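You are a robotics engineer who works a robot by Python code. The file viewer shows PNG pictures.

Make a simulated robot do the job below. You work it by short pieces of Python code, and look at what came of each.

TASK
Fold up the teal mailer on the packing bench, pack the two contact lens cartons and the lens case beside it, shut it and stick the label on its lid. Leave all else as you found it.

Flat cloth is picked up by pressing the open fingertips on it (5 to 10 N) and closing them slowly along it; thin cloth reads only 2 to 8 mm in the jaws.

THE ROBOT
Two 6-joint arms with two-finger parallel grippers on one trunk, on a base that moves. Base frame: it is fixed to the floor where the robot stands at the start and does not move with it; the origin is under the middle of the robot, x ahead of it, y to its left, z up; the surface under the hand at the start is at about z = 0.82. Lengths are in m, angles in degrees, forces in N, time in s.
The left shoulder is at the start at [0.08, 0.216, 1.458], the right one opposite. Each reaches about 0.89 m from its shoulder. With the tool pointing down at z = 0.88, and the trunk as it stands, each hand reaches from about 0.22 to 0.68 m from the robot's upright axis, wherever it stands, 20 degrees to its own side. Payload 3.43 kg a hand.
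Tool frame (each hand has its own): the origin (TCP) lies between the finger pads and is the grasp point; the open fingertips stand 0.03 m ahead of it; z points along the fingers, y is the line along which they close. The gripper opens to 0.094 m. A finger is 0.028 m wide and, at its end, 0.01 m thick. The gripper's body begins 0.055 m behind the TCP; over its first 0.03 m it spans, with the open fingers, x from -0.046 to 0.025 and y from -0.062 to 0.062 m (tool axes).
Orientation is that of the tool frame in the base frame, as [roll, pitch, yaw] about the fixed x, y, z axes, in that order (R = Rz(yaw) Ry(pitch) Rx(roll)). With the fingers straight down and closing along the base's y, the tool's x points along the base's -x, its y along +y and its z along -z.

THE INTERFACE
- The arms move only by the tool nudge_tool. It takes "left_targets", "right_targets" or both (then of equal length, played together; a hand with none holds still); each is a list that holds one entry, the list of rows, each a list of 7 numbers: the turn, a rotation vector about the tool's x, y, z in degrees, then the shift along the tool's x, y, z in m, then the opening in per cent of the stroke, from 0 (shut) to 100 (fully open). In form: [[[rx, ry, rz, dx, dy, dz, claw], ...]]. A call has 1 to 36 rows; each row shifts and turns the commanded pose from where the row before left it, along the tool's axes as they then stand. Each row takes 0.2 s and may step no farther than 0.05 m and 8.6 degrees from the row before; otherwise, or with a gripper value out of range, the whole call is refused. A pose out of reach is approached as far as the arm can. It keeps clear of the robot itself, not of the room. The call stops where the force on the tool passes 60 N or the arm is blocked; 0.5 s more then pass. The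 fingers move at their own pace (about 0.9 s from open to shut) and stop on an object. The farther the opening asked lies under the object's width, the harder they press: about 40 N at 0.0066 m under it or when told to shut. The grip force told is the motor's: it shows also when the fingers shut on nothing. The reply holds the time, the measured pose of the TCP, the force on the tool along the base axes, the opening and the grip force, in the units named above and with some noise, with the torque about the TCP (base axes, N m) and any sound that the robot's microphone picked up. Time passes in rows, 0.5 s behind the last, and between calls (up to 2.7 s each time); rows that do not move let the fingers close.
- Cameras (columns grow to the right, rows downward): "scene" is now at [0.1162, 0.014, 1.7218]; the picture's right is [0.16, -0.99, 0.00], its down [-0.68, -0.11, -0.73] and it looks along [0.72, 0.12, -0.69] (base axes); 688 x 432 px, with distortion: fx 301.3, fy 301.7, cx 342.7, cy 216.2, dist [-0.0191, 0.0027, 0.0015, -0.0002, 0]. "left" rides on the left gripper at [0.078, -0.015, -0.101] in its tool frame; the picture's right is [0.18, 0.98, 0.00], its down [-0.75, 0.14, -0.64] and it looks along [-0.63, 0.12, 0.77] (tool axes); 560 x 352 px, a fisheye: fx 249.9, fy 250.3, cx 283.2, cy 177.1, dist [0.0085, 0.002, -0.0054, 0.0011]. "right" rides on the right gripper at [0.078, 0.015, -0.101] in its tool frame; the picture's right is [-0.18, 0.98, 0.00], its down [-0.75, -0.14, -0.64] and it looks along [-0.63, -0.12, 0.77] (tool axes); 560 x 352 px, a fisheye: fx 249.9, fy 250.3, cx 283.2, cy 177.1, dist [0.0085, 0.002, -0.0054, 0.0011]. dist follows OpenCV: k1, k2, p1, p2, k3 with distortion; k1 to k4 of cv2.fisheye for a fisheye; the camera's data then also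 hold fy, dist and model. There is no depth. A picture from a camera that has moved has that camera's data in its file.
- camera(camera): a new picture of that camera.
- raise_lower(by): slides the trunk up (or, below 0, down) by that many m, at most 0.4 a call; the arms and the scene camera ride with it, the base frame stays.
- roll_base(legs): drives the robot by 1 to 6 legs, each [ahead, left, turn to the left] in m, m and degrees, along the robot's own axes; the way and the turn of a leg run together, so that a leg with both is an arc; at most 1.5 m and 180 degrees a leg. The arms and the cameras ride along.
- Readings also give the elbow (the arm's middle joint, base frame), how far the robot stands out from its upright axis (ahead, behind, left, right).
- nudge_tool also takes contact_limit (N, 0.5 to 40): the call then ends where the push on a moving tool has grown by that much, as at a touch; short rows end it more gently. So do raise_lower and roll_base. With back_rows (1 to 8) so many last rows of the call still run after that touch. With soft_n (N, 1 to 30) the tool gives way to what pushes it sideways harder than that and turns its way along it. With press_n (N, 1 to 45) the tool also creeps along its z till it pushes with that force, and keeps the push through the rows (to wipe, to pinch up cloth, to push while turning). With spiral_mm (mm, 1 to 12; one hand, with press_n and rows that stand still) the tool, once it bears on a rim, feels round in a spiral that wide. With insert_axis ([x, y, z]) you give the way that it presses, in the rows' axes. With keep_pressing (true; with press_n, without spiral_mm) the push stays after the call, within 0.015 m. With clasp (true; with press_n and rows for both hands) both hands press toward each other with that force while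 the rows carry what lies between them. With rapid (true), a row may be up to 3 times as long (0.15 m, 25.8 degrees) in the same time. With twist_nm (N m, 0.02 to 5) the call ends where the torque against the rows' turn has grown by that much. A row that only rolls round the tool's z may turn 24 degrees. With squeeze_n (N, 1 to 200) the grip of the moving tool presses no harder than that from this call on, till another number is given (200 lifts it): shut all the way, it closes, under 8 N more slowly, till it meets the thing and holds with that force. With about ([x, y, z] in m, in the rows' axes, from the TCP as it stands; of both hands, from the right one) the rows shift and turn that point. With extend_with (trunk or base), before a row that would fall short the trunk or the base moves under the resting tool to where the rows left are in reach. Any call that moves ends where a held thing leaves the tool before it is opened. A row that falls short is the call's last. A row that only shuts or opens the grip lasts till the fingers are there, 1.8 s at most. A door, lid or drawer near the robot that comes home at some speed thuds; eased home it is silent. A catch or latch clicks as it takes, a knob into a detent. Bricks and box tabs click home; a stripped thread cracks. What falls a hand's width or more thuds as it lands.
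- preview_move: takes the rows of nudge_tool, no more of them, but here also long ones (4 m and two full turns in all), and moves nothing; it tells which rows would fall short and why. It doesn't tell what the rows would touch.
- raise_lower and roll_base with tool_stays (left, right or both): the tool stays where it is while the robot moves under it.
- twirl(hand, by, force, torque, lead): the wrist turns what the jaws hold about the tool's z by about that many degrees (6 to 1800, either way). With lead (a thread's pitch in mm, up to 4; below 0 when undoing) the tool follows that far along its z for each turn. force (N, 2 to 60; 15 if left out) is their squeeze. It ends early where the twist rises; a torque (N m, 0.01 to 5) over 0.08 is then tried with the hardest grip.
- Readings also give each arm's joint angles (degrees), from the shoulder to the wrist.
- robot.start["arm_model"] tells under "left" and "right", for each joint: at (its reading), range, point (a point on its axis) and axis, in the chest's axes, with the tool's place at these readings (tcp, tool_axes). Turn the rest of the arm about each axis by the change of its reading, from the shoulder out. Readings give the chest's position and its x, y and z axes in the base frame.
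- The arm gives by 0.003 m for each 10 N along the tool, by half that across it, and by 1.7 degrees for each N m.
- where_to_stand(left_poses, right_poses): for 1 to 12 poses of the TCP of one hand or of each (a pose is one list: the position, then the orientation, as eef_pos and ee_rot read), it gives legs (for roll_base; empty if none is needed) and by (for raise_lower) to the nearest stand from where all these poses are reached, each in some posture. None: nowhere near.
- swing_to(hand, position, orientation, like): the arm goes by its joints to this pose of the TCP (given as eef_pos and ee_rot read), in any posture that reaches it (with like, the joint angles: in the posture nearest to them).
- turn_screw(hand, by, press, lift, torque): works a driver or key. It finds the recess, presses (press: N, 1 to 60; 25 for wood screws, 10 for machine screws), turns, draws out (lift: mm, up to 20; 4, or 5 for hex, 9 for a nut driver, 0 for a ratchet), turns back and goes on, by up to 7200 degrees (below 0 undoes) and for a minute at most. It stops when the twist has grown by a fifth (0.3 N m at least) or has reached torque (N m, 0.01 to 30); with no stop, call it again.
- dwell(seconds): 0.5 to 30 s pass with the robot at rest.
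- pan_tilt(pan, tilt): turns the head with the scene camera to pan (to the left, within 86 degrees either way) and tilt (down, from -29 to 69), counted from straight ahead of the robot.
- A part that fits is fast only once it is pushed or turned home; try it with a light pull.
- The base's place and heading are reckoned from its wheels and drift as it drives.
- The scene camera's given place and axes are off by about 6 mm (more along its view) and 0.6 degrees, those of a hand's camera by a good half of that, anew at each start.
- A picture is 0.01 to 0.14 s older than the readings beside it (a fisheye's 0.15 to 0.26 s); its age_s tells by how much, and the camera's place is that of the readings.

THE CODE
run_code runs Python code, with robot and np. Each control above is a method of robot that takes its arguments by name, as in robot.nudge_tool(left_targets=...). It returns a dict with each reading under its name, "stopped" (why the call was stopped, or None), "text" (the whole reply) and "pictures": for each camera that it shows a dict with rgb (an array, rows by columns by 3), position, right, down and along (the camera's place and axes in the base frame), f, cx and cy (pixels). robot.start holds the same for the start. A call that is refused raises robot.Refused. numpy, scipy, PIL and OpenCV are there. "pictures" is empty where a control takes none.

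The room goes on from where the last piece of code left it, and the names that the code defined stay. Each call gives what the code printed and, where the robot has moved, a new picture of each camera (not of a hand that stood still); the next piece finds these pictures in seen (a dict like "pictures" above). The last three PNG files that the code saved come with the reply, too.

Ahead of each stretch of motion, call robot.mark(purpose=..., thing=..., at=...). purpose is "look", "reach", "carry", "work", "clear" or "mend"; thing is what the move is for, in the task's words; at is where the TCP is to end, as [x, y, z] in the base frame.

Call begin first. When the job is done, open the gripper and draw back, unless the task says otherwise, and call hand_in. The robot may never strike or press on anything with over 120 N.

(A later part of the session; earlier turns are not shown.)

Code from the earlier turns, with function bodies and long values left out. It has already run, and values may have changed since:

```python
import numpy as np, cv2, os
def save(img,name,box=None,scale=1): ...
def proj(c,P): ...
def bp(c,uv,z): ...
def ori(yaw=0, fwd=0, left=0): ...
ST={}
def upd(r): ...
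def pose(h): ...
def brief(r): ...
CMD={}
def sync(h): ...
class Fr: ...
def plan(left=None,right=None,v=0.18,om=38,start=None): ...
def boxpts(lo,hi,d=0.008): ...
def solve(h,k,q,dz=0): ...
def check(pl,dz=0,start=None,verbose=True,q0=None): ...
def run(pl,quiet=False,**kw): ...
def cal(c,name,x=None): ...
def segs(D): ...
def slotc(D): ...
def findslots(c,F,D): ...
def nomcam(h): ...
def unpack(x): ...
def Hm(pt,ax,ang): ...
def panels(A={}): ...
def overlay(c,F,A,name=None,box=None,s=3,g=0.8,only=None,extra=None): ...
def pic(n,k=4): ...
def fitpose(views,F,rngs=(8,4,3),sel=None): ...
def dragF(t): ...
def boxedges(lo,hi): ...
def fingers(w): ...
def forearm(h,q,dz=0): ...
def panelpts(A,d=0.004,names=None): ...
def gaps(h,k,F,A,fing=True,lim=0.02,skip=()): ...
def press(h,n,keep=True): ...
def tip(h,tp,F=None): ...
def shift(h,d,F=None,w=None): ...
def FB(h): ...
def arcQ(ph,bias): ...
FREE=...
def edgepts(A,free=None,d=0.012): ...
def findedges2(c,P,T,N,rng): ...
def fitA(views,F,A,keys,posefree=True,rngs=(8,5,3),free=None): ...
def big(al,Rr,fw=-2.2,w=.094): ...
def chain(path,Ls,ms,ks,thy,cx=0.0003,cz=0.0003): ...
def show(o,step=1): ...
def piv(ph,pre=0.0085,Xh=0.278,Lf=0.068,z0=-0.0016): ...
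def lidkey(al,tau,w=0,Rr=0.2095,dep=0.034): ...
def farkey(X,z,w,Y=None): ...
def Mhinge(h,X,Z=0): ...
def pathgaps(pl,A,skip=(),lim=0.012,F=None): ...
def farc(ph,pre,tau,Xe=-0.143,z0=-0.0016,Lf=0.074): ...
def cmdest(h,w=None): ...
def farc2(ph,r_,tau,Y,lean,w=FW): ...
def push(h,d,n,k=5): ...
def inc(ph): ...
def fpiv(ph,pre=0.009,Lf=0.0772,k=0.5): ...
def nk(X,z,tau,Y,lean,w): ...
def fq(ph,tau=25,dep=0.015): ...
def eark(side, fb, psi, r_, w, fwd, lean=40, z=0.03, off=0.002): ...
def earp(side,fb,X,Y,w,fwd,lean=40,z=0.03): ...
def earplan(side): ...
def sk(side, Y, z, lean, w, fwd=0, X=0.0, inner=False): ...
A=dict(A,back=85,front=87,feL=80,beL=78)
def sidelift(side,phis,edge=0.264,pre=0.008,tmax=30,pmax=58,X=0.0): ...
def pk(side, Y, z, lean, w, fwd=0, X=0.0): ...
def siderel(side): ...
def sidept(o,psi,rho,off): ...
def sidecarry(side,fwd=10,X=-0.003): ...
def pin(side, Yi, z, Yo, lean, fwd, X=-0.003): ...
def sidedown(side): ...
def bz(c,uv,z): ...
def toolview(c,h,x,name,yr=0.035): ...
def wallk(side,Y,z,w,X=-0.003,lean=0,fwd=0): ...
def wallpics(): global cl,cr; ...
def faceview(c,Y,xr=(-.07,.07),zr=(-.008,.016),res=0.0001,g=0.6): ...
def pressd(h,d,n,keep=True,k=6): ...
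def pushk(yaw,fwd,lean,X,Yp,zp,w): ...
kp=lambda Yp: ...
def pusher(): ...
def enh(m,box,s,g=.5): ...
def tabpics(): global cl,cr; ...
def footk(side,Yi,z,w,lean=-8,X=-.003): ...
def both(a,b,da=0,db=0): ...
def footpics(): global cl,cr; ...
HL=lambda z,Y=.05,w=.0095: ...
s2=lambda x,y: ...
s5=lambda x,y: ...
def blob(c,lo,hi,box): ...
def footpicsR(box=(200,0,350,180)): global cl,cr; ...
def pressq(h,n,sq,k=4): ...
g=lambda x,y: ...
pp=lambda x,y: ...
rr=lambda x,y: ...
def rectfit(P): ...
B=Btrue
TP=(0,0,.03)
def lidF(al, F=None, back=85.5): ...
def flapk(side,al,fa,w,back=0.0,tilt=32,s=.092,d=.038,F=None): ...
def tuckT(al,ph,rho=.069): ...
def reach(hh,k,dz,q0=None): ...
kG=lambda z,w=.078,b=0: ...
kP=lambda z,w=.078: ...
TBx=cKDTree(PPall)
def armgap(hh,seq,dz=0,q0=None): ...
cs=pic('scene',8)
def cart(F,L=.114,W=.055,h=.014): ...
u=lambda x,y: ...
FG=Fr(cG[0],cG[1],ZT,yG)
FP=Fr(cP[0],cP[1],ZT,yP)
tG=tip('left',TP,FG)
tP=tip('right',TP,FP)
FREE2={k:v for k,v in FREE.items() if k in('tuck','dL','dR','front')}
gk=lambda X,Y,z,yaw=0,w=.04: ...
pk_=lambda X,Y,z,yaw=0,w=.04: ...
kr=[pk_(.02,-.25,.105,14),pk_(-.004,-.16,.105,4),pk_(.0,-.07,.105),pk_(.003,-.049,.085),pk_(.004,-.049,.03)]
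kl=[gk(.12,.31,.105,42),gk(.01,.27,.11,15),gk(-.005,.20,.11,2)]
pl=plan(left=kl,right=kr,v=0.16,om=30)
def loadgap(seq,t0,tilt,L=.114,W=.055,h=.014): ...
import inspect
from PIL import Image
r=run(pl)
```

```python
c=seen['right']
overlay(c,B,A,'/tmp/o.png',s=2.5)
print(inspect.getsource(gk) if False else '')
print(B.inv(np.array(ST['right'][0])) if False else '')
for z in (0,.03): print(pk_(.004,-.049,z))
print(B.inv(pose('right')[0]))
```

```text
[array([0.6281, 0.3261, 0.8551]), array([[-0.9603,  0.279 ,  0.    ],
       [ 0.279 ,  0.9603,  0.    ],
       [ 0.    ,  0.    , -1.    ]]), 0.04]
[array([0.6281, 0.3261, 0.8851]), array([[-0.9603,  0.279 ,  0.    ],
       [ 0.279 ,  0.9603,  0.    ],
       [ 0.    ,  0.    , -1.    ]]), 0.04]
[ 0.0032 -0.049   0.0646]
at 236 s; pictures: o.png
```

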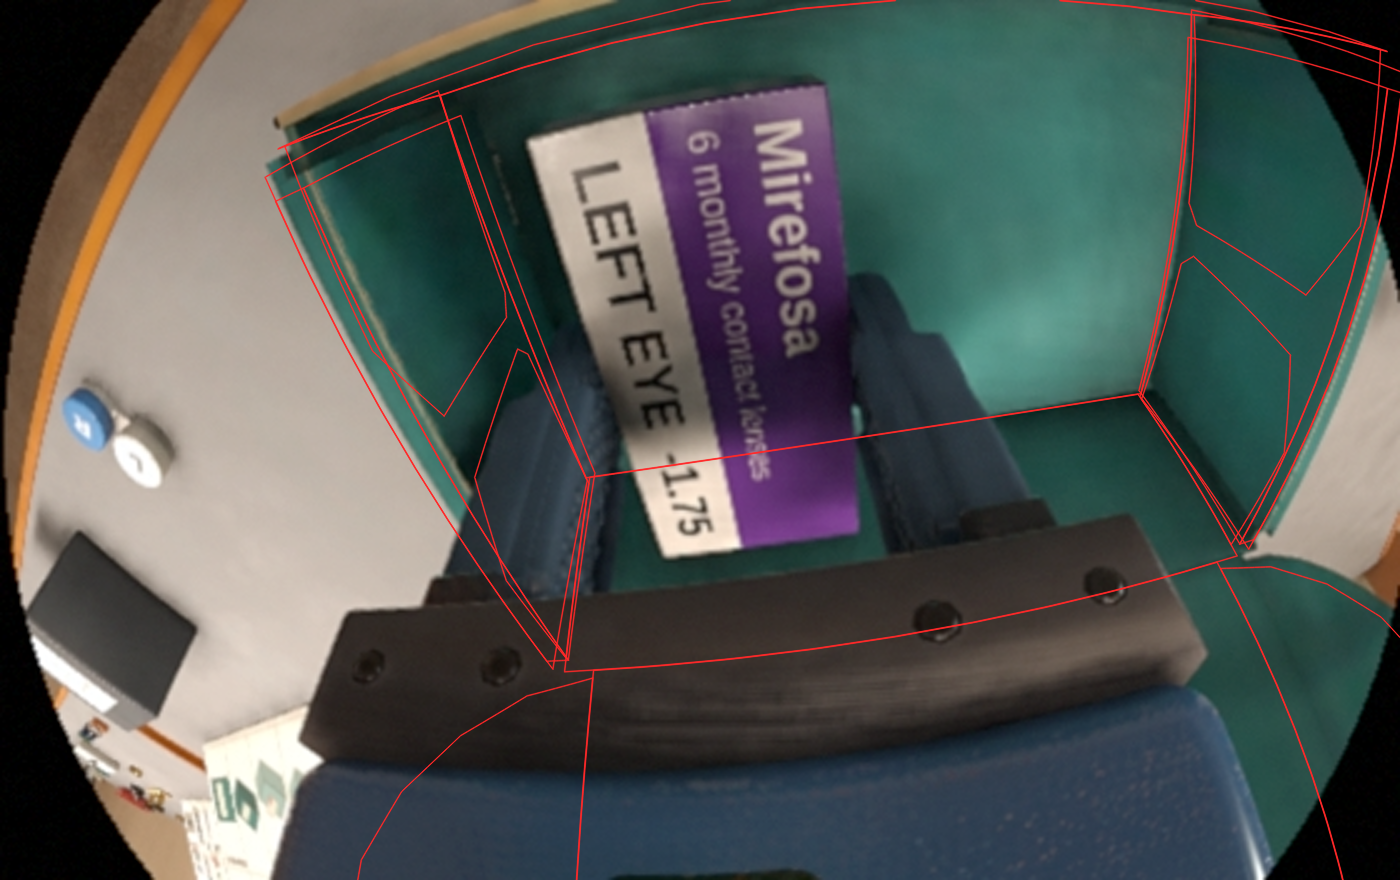

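```python
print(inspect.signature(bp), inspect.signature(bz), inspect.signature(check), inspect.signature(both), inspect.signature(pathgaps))
z=0.8217+0.0012+0.031+0.014
for uv in [(528,140),(822,84),(858,530),(668,556)]:
    p=bp(c,(uv[0]/2.5,uv[1]/2.5),z); print(B.inv(p))
```

```text
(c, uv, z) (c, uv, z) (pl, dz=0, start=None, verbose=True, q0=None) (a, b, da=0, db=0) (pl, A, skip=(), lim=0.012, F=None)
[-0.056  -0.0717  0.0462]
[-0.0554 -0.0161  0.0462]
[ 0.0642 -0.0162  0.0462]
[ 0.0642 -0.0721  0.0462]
at 236 s; pictures: none, as the robot has not moved
```

```python
robot.mark(purpose='carry',thing='purple contact lens carton',at=[float(x) for x in pk_(.003,-.05,0)[0]])
pl=plan(right=[pk_(.003,-.050,.004)],v=.12); r=run(pl,quiet=True)
pl=plan(right=[pk_(.003,-.050,-.003)],v=.03); r=run(pl,contact_limit=2.5)
print(B.inv(pose('right')[0]))
```

```text
t 238.2 stopped: stopped in row 2 (right hand): the force on the tool changed by as much as was asked; the commanded pose now lies on the row's line, as far along as the tool got
  left [0.6816, 0.5708, 0.9677] [-179.7, 13.9, 165.8] F [-0.4, -1.0, -0.3] T [0.0, 0.01, -0.01] w 0.0539 11.9 q [17.5, -6.1, 0.0, 108.7, 7.1, -90.4, -28.6]
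  right [0.6274, 0.3257, 0.8572] [-179.9, 0.5, 163.6] F [-0.8, 0.4, 1.4] T [-0.04, -0.03, -0.02] w 0.0539 11.8 q [-41.4, 9.9, 0.0, 71.0, -0.4, -80.8, 55.5]
  >> right joints allow a turn about the tool's z of: [110.0, -220.0]
  >> stopped in row 2 (right hand): the force on the tool changed by as much as was asked; the commanded pose now lies on the row's line, as far along as the tool got
  chest z 1.4992
  err right [0. 0. 0.] 0.0
[ 0.0033 -0.0496  0.0355]
at 238 s; pictures: scene, right
```

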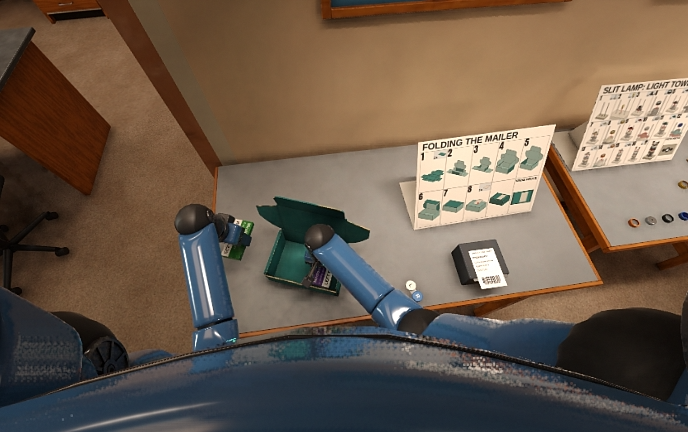

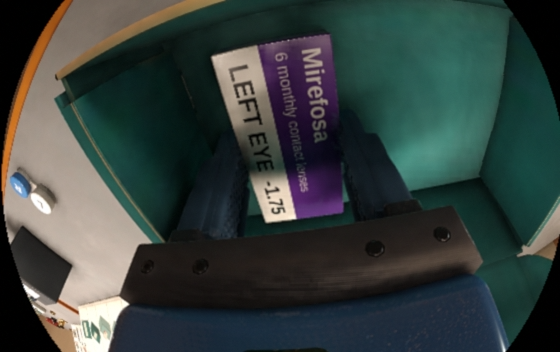

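```python
FC=Fr(0.5453,0.0645,0.8202,24.3)
p0,R0,_=CMD['right']
kr=[[p0.copy(),R0.copy(),0.062]]*3+[[p0+[0,0,.10],R0.copy(),0.062],
    B.key([-0.01,-0.16,.115],ori(40,0,0),.07,TP),
    FC.key([0,0.01,.10],ori(80,0,0),.082,TP),
    FC.key([0,0,.055],ori(90,0,0),.082,TP)]
kl=[gk(-0.002,0.11,.105),gk(.003,.050,.09),gk(.003,.050,.03)]
a=plan(right=kr); b=plan(left=kl)
print(len(a['right']),len(b['left']))
pl=both(a,b,0,9)
check(pl)
print(pathgaps(pl,A))
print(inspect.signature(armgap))
```

```text
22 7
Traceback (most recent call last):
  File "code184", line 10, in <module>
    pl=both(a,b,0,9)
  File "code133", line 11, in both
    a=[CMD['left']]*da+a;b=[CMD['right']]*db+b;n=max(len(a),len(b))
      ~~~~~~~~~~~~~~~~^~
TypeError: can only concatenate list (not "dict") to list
at 238 s; pictures: none, as the robot has not moved
```

```python
pl=both(b['left'],a['right'],10,0)
print({k:len(v) for k,v in pl.items()})
check(pl)
print(pathgaps(pl,A))
for i in range(len(pl['left'])):
    print(i,B.inv(pl['left'][i][0]),B.inv(pl['right'][i][0]),round(pl['right'][i][2],3))
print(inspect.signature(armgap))
```

```text
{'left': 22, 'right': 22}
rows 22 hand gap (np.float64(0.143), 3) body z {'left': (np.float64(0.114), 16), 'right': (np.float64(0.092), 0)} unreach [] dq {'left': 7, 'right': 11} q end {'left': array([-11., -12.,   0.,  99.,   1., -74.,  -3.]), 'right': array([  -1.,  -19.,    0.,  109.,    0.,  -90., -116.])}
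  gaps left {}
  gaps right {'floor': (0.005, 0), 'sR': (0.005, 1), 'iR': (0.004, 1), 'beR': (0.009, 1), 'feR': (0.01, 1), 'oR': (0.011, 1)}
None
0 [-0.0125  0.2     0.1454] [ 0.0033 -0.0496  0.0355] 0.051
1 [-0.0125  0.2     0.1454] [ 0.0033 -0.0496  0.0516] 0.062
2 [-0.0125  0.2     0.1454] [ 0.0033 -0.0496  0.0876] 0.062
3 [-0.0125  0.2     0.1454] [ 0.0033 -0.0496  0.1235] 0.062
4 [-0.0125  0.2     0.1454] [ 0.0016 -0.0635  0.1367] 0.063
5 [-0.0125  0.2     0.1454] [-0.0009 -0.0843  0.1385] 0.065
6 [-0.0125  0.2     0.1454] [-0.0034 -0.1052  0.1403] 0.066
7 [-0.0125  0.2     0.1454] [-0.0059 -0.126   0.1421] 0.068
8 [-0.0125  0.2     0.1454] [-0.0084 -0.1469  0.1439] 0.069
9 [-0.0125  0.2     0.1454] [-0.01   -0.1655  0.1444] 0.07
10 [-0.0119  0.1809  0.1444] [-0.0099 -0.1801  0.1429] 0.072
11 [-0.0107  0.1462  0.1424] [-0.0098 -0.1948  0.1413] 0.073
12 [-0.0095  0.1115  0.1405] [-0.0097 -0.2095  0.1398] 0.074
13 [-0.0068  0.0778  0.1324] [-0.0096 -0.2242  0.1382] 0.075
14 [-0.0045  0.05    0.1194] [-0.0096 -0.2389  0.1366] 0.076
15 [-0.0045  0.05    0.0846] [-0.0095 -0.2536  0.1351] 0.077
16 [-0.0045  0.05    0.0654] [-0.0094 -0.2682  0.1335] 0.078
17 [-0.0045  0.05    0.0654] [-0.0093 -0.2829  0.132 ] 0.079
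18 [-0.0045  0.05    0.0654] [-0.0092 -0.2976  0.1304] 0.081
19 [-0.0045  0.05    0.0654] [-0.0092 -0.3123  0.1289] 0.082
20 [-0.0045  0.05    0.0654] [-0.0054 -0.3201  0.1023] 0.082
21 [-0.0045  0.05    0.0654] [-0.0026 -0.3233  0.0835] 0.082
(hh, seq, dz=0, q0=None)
at 238 s; pictures: none, as the robot has not moved
```

```python
a=plan(right=kr[3:],start={'right':[p0,R0,0.062],'left':CMD['left']})
ar=[[p0.copy(),R0.copy(),0.062]]*3+a['right']
pl=both(b['left'],ar,12,0)
check(pl)
print(pathgaps(pl,A))
robot.mark(purpose='carry',thing='green contact lens carton (right hand on to the lens case)',at=[float(x) for x in kl[-1][0]])
r=run(pl)
```

```text
rows 24 hand gap (np.float64(0.141), 5) body z {'left': (np.float64(0.114), 18), 'right': (np.float64(0.092), 0)} unreach [] dq {'left': 7, 'right': 11} q end {'left': array([-11., -12.,   0.,  99.,   1., -74.,  -3.]), 'right': array([  -1.,  -19.,    0.,  109.,    0.,  -90., -116.])}
  gaps left {}
  gaps right {'floor': (0.005, 0), 'beR': (0.009, 0), 'feR': (0.009, 0), 'oR': (0.011, 3), 'sR': (0.005, 3), 'iR': (0.004, 0)}
None
t 243.7 stopped: None
  left [0.6482, 0.4255, 0.8865] [179.7, 13.8, 163.8] F [-0.3, 0.1, -0.8] T [-0.01, 0.0, 0.0] w 0.0539 12.4 q [-10.9, -11.6, 0.0, 99.2, 0.3, -73.8, -2.9]
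  right [0.5452, 0.0632, 0.9033] [179.9, 0.3, -65.6] F [0.0, 0.3, 0.2] T [-0.04, 0.02, -0.04] w 0.0818 0.0 q [-0.5, -19.0, 0.0, 109.4, 0.2, -90.7, -116.4]
  >> left joints allow a turn about the tool's z of: [170.0, -170.0]
  >> right joints allow a turn about the tool's z of: [280.0, -50.0]
  chest z 1.4992
  err left [ 0.0005  0.002  -0.0006] 0.36
  err right [-0.0001 -0.0013 -0.0019] 0.33
at 244 s; pictures: scene, right, left
```

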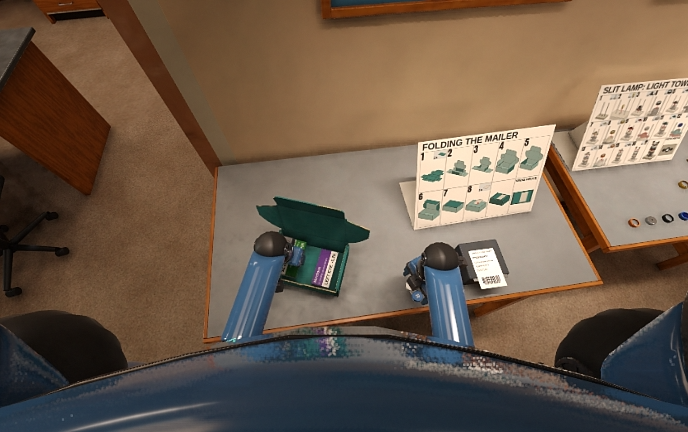

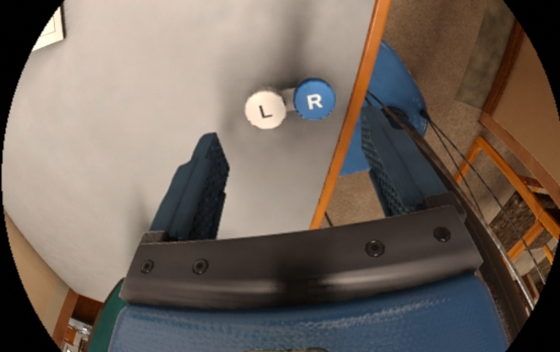

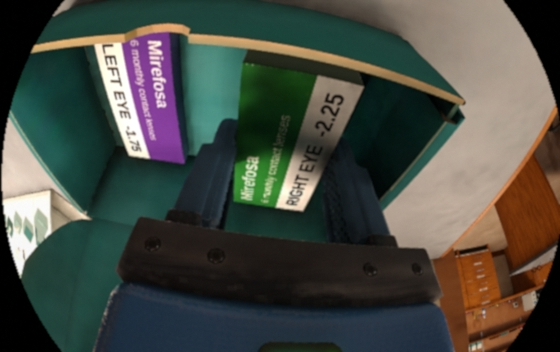

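```python
c=seen['left']
overlay(c,B,A,'/tmp/o.png',s=2.5)
z=0.8217+0.0012+0.030+0.014
for uv in [(243,64),(363,85),(305,212),(235,204)]:
    print(B.inv(bp(c,uv,z)))
print('purple')
for uv in [(130,158),(185,164)]:
    print(B.inv(bp(c,uv,0.8217+.0012+.014)))
c2=seen['right']
save(c2['rgb'],'/tmp/r.png',(200,40,400,170),6)
for h in (.014,.018):
  for uv in [(265.5,110),(315,100.5)]:
    print(h,FC.inv(bp(c2,uv,0.8202+h)))
```

```text
[-0.0498  0.0247  0.0452]
[-0.0512  0.0799  0.0452]
[0.0719 0.0833 0.0452]
[0.0733 0.0255 0.0452]
purple
[ 0.0721 -0.0811  0.0152]
[ 0.0695 -0.0242  0.0152]
0.014 [ 0.0119 -0.0043  0.014 ]
0.014 [-0.0252 -0.0055  0.014 ]
0.018 [ 0.0112 -0.0061  0.018 ]
0.018 [-0.025  -0.0073  0.018 ]
at 244 s; pictures: o.png, r.png
```

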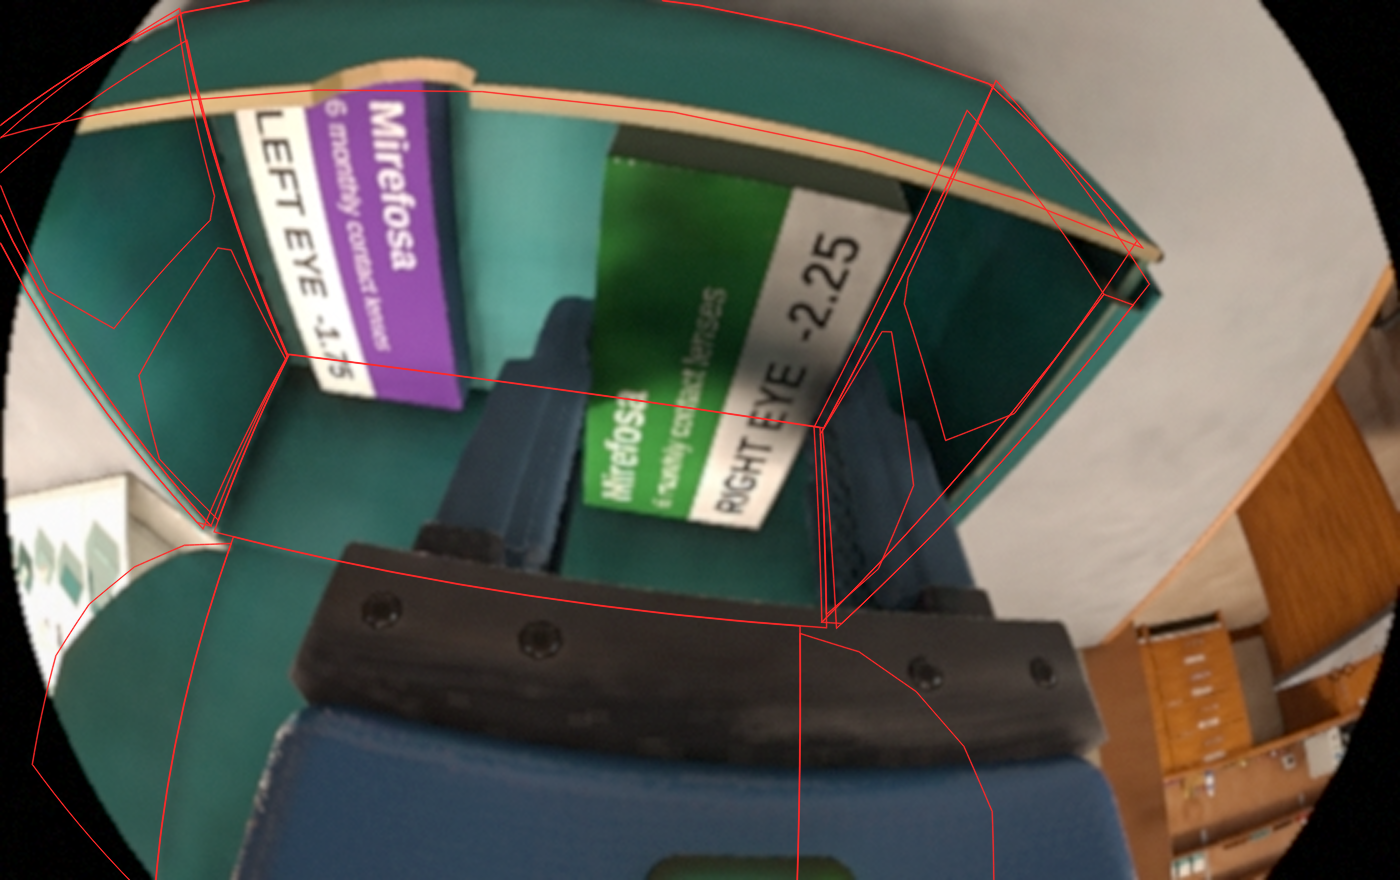

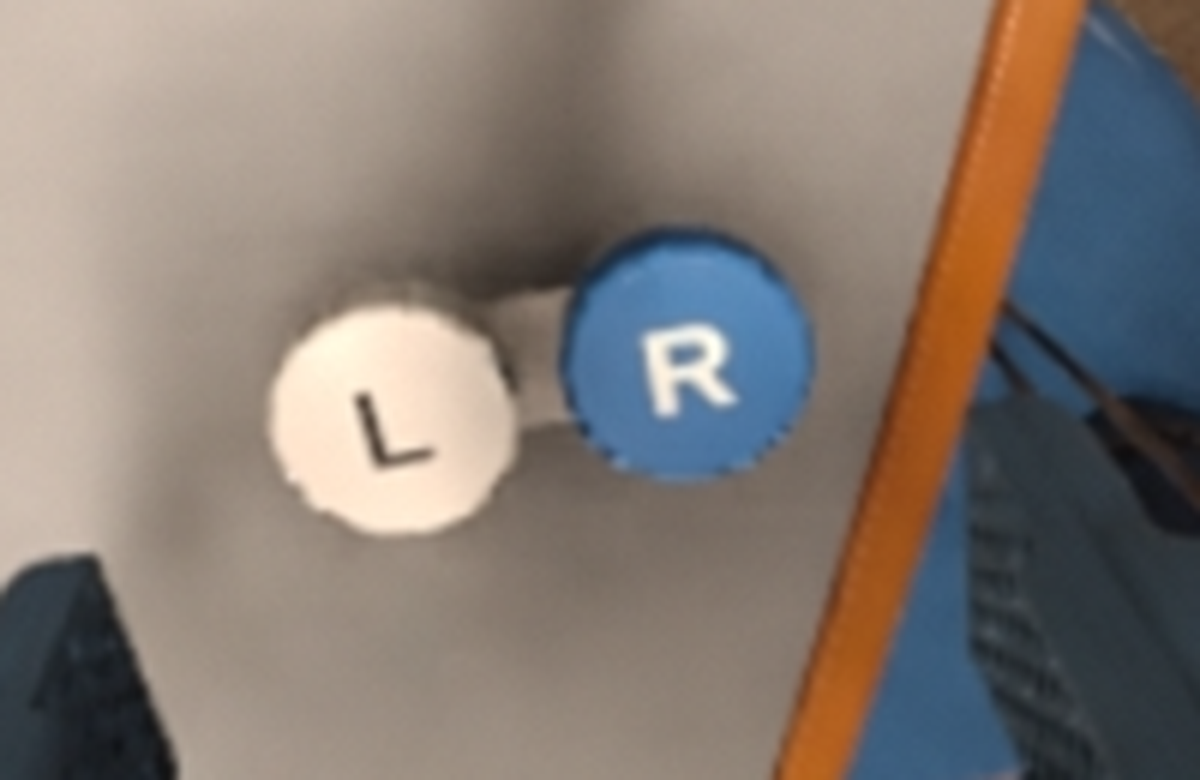

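```python
for zz in (.045,.050,.055):
    P=np.array([B.inv(bp(c,uv,0.8217+zz)) for uv in [(243.5,63),(364,85),(305,212),(234,202)]])
    print(zz,P.round(4).tolist(),np.linalg.norm(P[0]-P[1]).round(4),np.linalg.norm(P[2]-P[3]).round(4),np.linalg.norm(P[0]-P[3]).round(4))
print('floor back crease',B.inv(bp(c,(490/2.5,392/2.5),0.8229)), 'front top',B.inv(bp(c,(700/2.5,130/2.5),0.8217+.074)))
# case: white cap rim
for h in (.012,.016,.02):
    W=[FC.inv(bp(c2,(200+u/6,40+v/6),0.8202+h)) for u,v in [(268,420),(518,420),(395,303),(395,537)]]
    Bc=[FC.inv(bp(c2,(200+u/6,40+v/6),0.8202+h)) for u,v in [(570,365),(812,365),(690,245),(685,483)]]
    print(h,np.mean(W,0),np.linalg.norm(W[0]-W[1]),np.mean(Bc,0),np.linalg.norm(Bc[0]-Bc[1]))
```

```text
0.045 [[-0.0502, 0.0248, 0.045], [-0.0512, 0.0805, 0.045], [0.0723, 0.0834, 0.045], [0.0706, 0.0246, 0.045]] 0.0557 0.0588 0.1208
0.05 [[-0.053, 0.0254, 0.05], [-0.0539, 0.0782, 0.05], [0.0633, 0.081, 0.05], [0.0618, 0.0252, 0.05]] 0.0529 0.0559 0.1147
0.055 [[-0.0557, 0.026, 0.055], [-0.0566, 0.076, 0.055], [0.0544, 0.0787, 0.055], [0.0529, 0.0258, 0.055]] 0.0501 0.0529 0.1087
floor back crease [ 0.075  -0.0182  0.0012] front top [-0.0719  0.0386  0.074 ]
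0.012 [ 0.0122 -0.0032  0.012 ] 0.03139329189851061 [-0.0253 -0.0042  0.012 ] 0.03009099421381081
0.016 [ 0.0115 -0.005   0.016 ] 0.030663215342731386 [-0.0251 -0.006   0.016 ] 0.029391203650698867
0.02 [ 0.0109 -0.0067  0.02  ] 0.029933138786952054 [-0.0248 -0.0077  0.02  ] 0.028691413087587037
at 244 s; pictures: none, as the robot has not moved
```

```python
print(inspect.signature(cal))
cc=pic('right')
print(cc['position'],c2['position'],cc['along'],c2['along'])
for h in (.014,.018):
    W=[FC.inv(bp(cc,(200+u/6,40+v/6),0.8202+h)) for u,v in [(268,420),(518,420),(395,303),(395,537)]]
    Bc=[FC.inv(bp(cc,(200+u/6,40+v/6),0.8202+h)) for u,v in [(570,365),(812,365),(690,245),(685,483)]]
    print(h,np.mean(W,0),np.linalg.norm(W[0]-W[1]),np.mean(Bc,0),np.linalg.norm(Bc[0]-Bc[1]))
p,R=pose('right')[:2]
import cv2
im=cv2.resize(cc['rgb'],None,fx=3,fy=3,interpolation=cv2.INTER_CUBIC).copy()
for sy in (-1,1):
  for sx in (-1,1):
    for yy in (.041,.051):
      for zz in (.03,):
        uv=proj(cc,p+R@np.array([sx*.014,sy*yy,zz]));uv=np.ravel(uv)
        cv2.circle(im,(int(uv[0]*3+1),int(uv[1]*3+1)),3,(255,0,0),-1)
Image.fromarray(im[150:750,400:1400]).save('/tmp/r.png')
```

```text
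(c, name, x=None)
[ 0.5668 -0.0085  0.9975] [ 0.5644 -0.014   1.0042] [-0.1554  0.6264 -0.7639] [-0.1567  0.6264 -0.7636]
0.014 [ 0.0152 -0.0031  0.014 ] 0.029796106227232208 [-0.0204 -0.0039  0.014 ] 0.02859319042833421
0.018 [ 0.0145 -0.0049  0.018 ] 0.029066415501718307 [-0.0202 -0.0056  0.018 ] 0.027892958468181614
at 244 s; pictures: r.png
```

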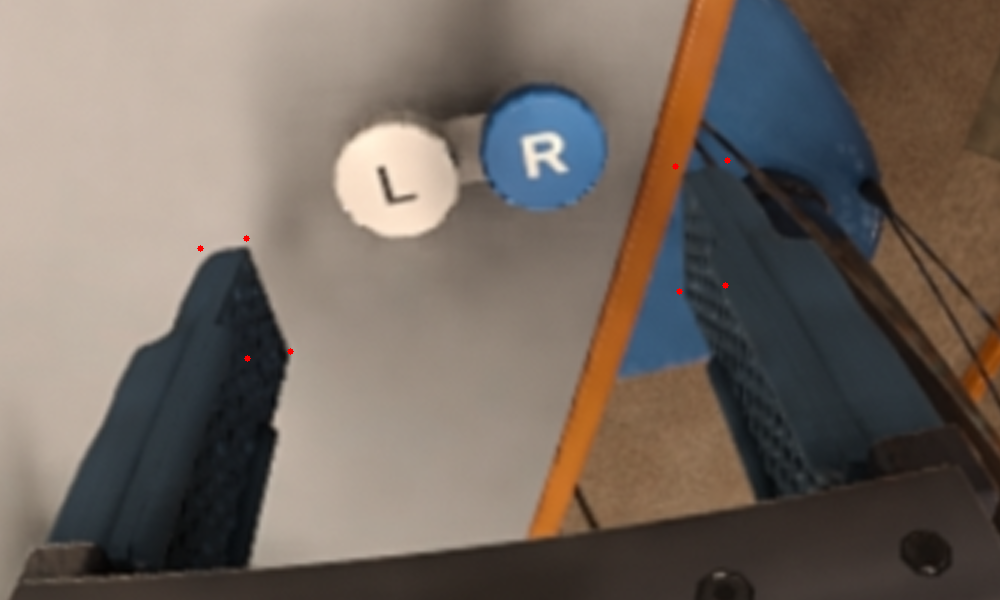

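```python
kc=FC.key([-.003,-.004,.003],ori(91,0,0),.082,TP)
kc0=FC.key([-.003,-.004,.03],ori(91,0,0),.082,TP)
robot.mark(purpose='reach',thing='lens case (left sets the green carton down)',at=[float(x) for x in kc[0]])
pl=plan(left=[gk(.002,.050,.015),gk(.002,.050,.005)],right=[kc0,kc],v=.1); r=run(pl,quiet=True)
robot.mark(purpose='carry',thing='green contact lens carton',at=[float(x) for x in gk(.002,.05,0)[0]])
pl=plan(left=[gk(.002,.050,-.003)],v=.03); r=run(pl,contact_limit=2.5)
print(B.inv(pose('left')[0]),gk(.002,.05,0)[0],pose('left')[0], FC.inv(pose('right')[0]))
```

```text
t 246.2 stopped: stopped in row 2 (left hand): the force on the tool changed by as much as was asked; the commanded pose now lies on the row's line, as far along as the tool got
  left [0.6474, 0.4244, 0.8572] [179.7, 13.8, 163.8] F [-0.2, 0.9, 1.0] T [0.0, 0.07, -0.02] w 0.0539 12.1 q [-11.0, -10.7, 0.0, 93.1, 0.3, -68.6, -2.9]
  right [0.5443, 0.0585, 0.8516] [179.9, 0.3, -64.7] F [-0.8, 0.5, 0.0] T [-0.01, 0.01, -0.01] w 0.0818 0.1 q [0.6, -17.5, 0.0, 98.6, 0.2, -81.4, -118.3]
  >> left joints allow a turn about the tool's z of: [170.0, -170.0]
  >> stopped in row 2 (left hand): the force on the tool changed by as much as was asked; the commanded pose now lies on the row's line, as far along as the tool got
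  chest z 1.4992
  err left [0. 0. 0.] 0.0
[-0.005   0.0508  0.0355] [0.6467 0.4238 0.8571] [0.6474 0.4244 0.8572] [-0.0034 -0.0051  0.0314]
at 246 s; pictures: scene, right, left
```

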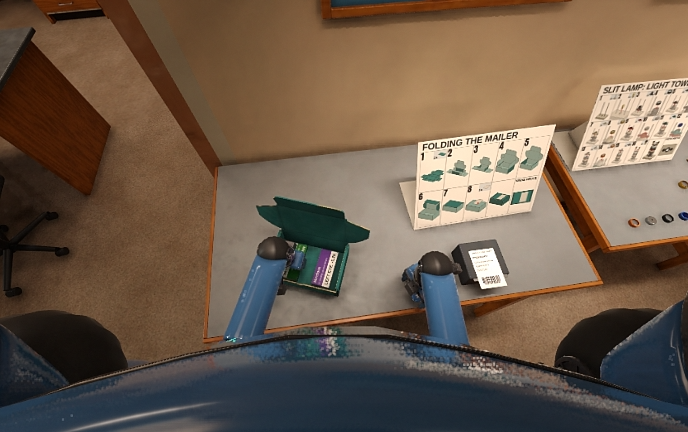

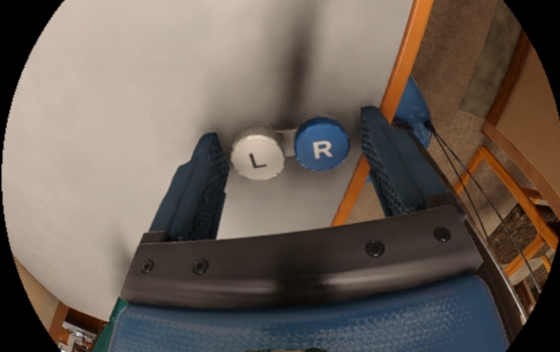

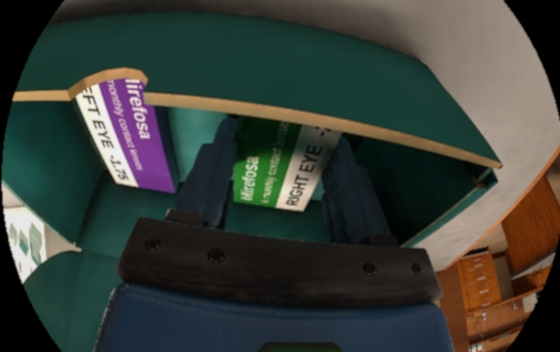

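```python
pL,RL,_=CMD['left'];pR,RR,_=CMD['right']
robot.mark(purpose='reach',thing='lens case',at=[float(x) for x in pR])
r=run({'left':[[pL,RL,.062]]*5,'right':[[pR,RR,.05]]*5})
kl=[[pL+np.array([0,0,.10]),RL,.062],B.key([-.01,.12,.20],ori(0,22,0),.03,TP),B.key([0.0,.20,.30],ori(0,28,0),.0,TP)]
kr=[[pR+np.array([0,0,.085]),RR,.05],B.key([-.005,-.17,.11],ori(105,0,0),.05,TP),B.key([-.003,-.04,.11],ori(90,0,0),.05,TP),B.key([-.002,0,.085],ori(90,0,0),.05,TP),B.key([-.002,0,.03],ori(90,0,0),.05,TP)]
a=plan(left=kl)['left'];b=plan(right=kr)['right']
pl=both(a,b,0,0)
print(len(a),len(b));check(pl);pathgaps(pl,A)
```

```text
t 248.9 stopped: None
  left [0.6474, 0.4244, 0.857] [179.7, 13.8, 163.8] F [-0.5, 0.2, 0.2] T [0.01, 0.0, -0.01] w 0.0618 0.0 q [-11.0, -10.6, 0.0, 93.0, 0.3, -68.5, -2.9]
  right [0.5446, 0.0585, 0.8514] [179.8, 0.3, -64.7] F [-0.4, 0.2, 1.0] T [-0.01, 0.0, 0.01] w 0.0661 12.2 q [0.6, -17.4, 0.0, 98.5, 0.2, -81.4, -118.3]
  >> left joints allow a turn about the tool's z of: [170.0, -170.0]
  >> right joints allow a turn about the tool's z of: [290.0, -50.0]
  chest z 1.4992
  err left [ 0.      0.     -0.0002] 0.0
  err right [ 0.0004 -0.0011 -0.0018] 0.36
11 15
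rows 15 hand gap (np.float64(0.121), 12) body z {'left': (np.float64(0.103), 0), 'right': (np.float64(0.107), 0)} unreach [] dq {'left': 7, 'right': 13} q end {'left': array([  23.,   -2.,    0.,  136.,   17., -110.,  -27.]), 'right': array([-45.,  16.,   0.,  67.,   0., -83., -31.])}
  gaps left {'beL': (0.008, 0), 'feL': (0.008, 0), 'oL': (0.01, 0), 'sL': (0.004, 0), 'iL': (0.003, 0)}
  gaps right {}
at 249 s; pictures: scene, right, left
```

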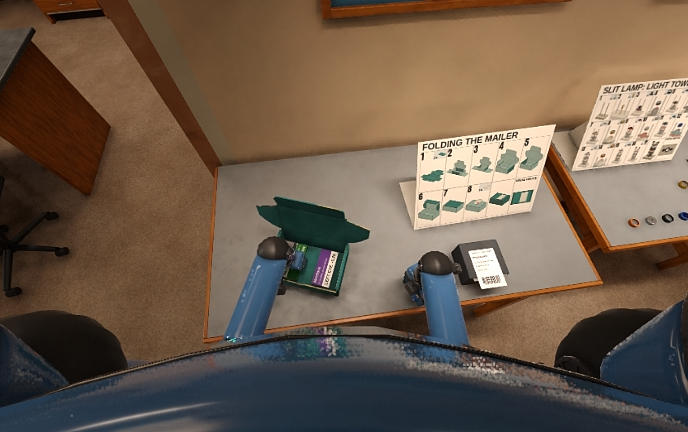

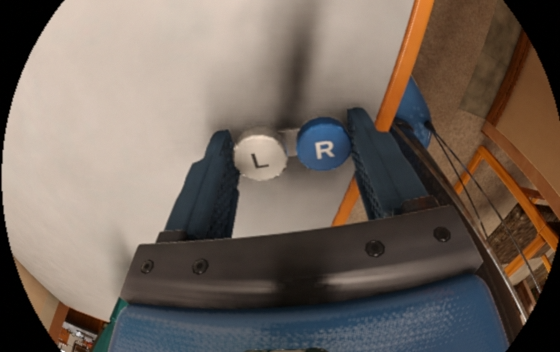

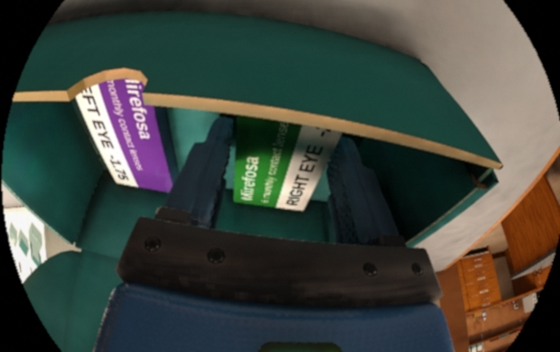

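```python
def tk(al,ph,pre=0.0,tilt=28,Y=0.0,w=0.0):
    Rt=B.R@ori(0,tilt,0);e=tuckT(al,ph)+B.R@np.array([0,Y,0])
    return [e+Rt[:,2]*pre-Rt@np.array(TP),Rt,w]
q=np.array([23.,-2,0,136,17,-110,-27])
for al,ph in [(-3,10),(0,25),(4,40),(8,57),(12,74)]:
    k=tk(al,ph);q,e=solve('left',k,q,0);print(al,ph,B.inv(k[0]+k[1]@TP),q.round(),round(e,4))
q=np.array(ST['right_joint angles'])
q=np.array([-45,16,0,100,0,-90,55.])
for al,ph in [(-3,10),(0,25),(4,40),(8,57),(12,74)]:
    k=tk(al,ph);q,e=solve('right',k,q,0);print('R',al,ph,q.round(),round(e,4))
```

```text
-3 10 [ 0.0736 -0.      0.2781] [ -21.   -1.    0.  130.   -3. -101.    5.] 0.0
0 25 [0.0458 0.     0.2723] [ -21.   -6.    0.  134.   -4. -100.    6.] 0.0
4 40 [0.0178 0.     0.2591] [-22. -12.   0. 137.  -4. -97.   7.] 0.0
8 57 [-0.0061  0.      0.2376] [-23. -18.   0. 137.  -4. -92.   8.] 0.0
12 74 [-0.0216  0.      0.2117] [-24. -22.   0. 135.  -5. -86.   9.] 0.0
R -3 10 [ -49.   17.    0.  106.  -26. -108.   52.] 0.0
R 0 25 [ -53.   15.    0.  108.  -27. -109.   55.] 0.0
R 4 40 [ -57.   13.    0.  108.  -28. -109.   58.] 0.0
R 8 57 [ -60.   10.    0.  108.  -28. -107.   62.] 0.0
R 12 74 [ -62.    9.    0.  105.  -28. -105.   66.] 0.0
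at 249 s; pictures: none, as the robot has not moved
```

```python
kl=[[pL+np.array([0,0,.10])-B.R@np.array([0,.003,0]),RL,.060],B.key([-.01,.12,.20],ori(0,22,0),.03,TP),B.key([0.02,.19,.295],ori(0,26,0),.0,TP)]
a=plan(left=kl)['left']
pl=both(a,b,0,0);check(pl);pathgaps(pl,A)
robot.mark(purpose='carry',thing='lens case',at=[float(x) for x in kr[-1][0]])
r=run(pl)
c=pic('right');overlay(c,B,A,'/tmp/o.png',s=2.5)
```

```text
rows 15 hand gap (np.float64(0.106), 12) body z {'left': (np.float64(0.103), 0), 'right': (np.float64(0.107), 0)} unreach [] dq {'left': 7, 'right': 13} q end {'left': array([  18.,    0.,    0.,  133.,   14., -110.,  -24.]), 'right': array([-45.,  16.,   0.,  67.,   0., -83., -31.])}
  gaps left {'beL': (0.009, 0), 'feL': (0.009, 0), 'oL': (0.01, 0), 'sL': (0.004, 0), 'iL': (0.004, 0)}
  gaps right {}
t 252.4 stopped: None
  left [0.6973, 0.5544, 1.1449] [-179.8, 26.1, 163.9] F [-0.2, 0.6, -0.3] T [-0.03, -0.02, -0.03] w 0.0264 0.1 q [18.3, 0.1, 0.0, 133.5, 14.7, -110.5, -24.0]
  right [0.6346, 0.3756, 0.881] [179.8, 0.0, -105.9] F [-0.8, 0.1, -1.1] T [-0.01, 0.06, 0.0] w 0.0661 11.9 q [-45.4, 15.8, 0.0, 67.5, 0.2, -83.4, -31.1]
  >> left joints allow a turn about the tool's z of: [140.0, -190.0]
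  >> right joints allow a turn about the tool's z of: [200.0, -140.0]
  chest z 1.4992
  err left [-0.0003 -0.0004  0.0012] 0.21
  err right [-0.0015  0.0008 -0.0007] 0.36
at 253 s; pictures: scene, right, left, o.png
```

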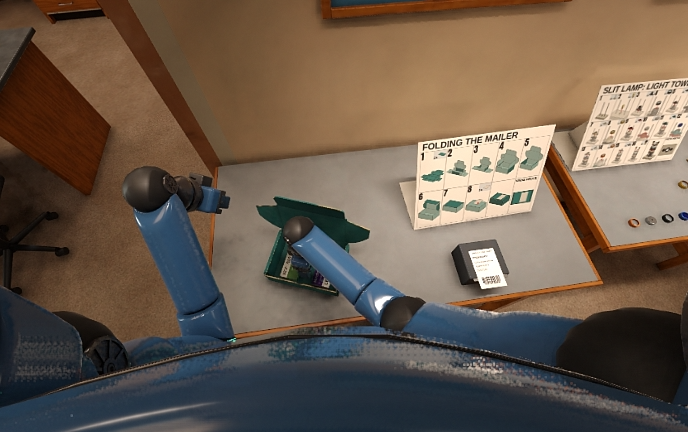

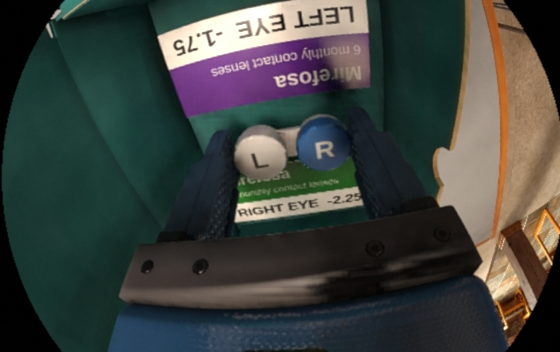

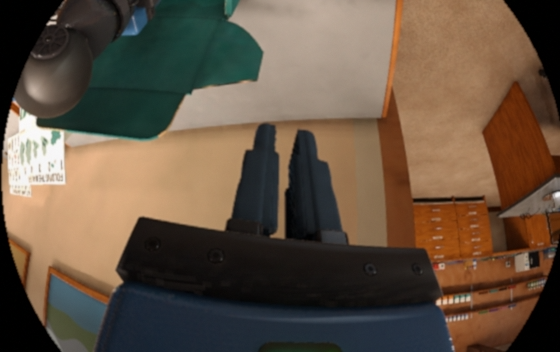

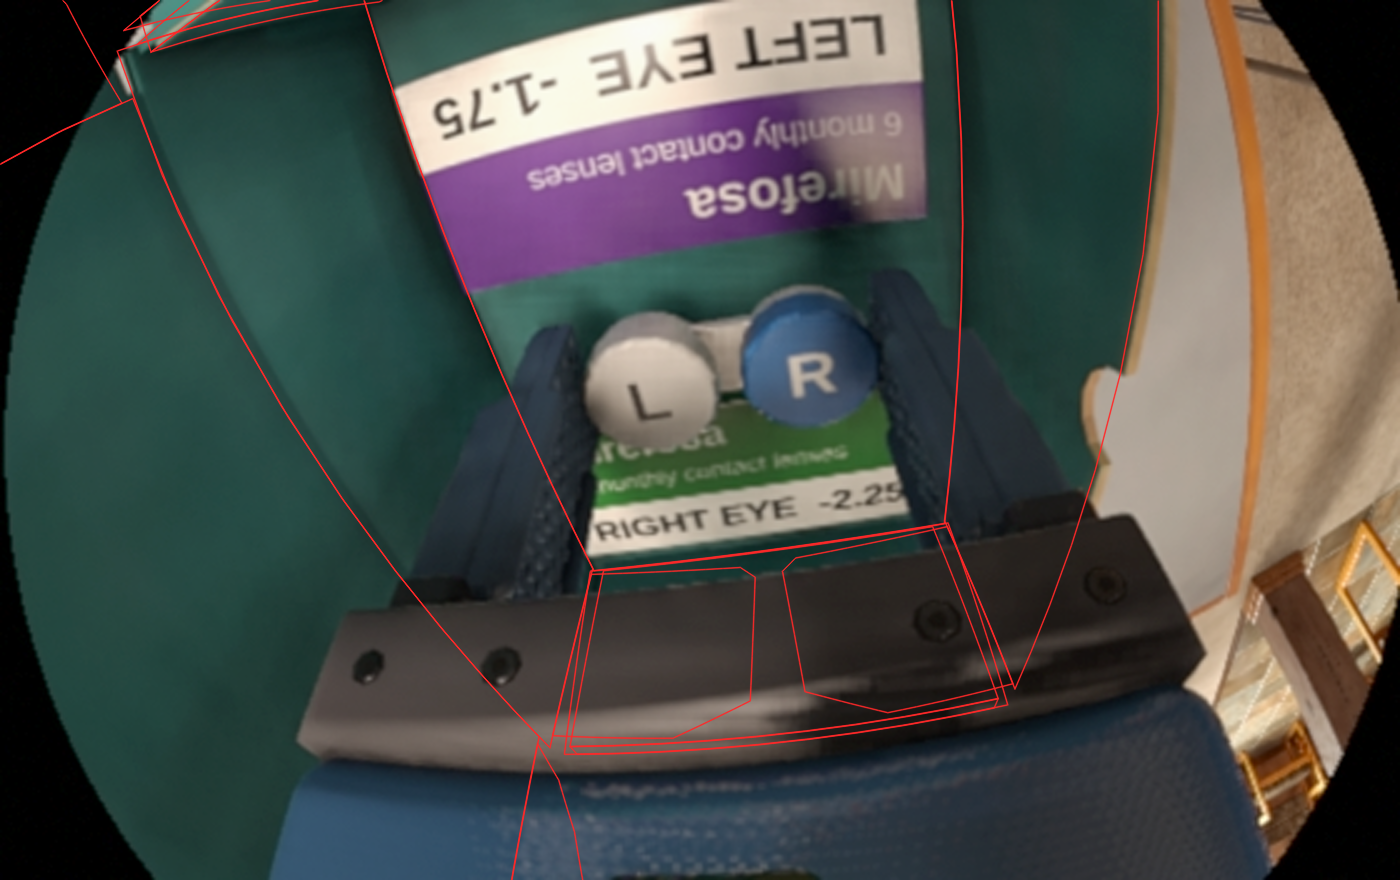

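```python
print([B.inv(bp(c,(u/2.5,v/2.5),0.8217+.0012+.016)).round(4) for u,v in [(470,292),(925,216),(725,405)]])
k=lambda z:B.key([-.002,0,z],ori(90,0,0),.05,TP)
robot.mark(purpose='carry',thing='lens case',at=[float(x) for x in k(.0026)[0]])
r=run(plan(right=[k(.008)],v=.1),quiet=True)
r=run(plan(right=[k(.001)],v=.03),contact_limit=2)
print(B.inv(pose('right')[0]))
```

```text
[array([ 0.0592, -0.0227,  0.0172]), array([-0.0532, -0.0216,  0.0172]), array([0.0025, 0.0245, 0.0172])]
t 255.6 stopped: stopped in row 2 (right hand): the force on the tool changed by as much as was asked; the commanded pose now lies on the row's line, as far along as the tool got
  left [0.6968, 0.5572, 1.1429] [-179.7, 26.1, 164.0] F [0.7, 0.1, 0.8] T [0.02, -0.02, 0.02] w 0.0 3.6 q [18.4, 0.1, 0.0, 133.5, 14.7, -110.6, -24.1]
  right [0.6355, 0.375, 0.8554] [179.8, -0.1, -105.9] F [0.8, -0.3, 1.8] T [0.0, -0.06, 0.01] w 0.0661 12.1 q [-45.4, 17.3, 0.0, 60.3, 0.1, -77.8, -31.1]
  >> right joints allow a turn about the tool's z of: [200.0, -140.0]
  >> stopped in row 2 (right hand): the force on the tool changed by as much as was asked; the commanded pose now lies on the row's line, as far along as the tool got
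  chest z 1.4992
  err right [0. 0. 0.] 0.0
[-0.0027  0.      0.0337]
at 256 s; pictures: scene, right, left
```

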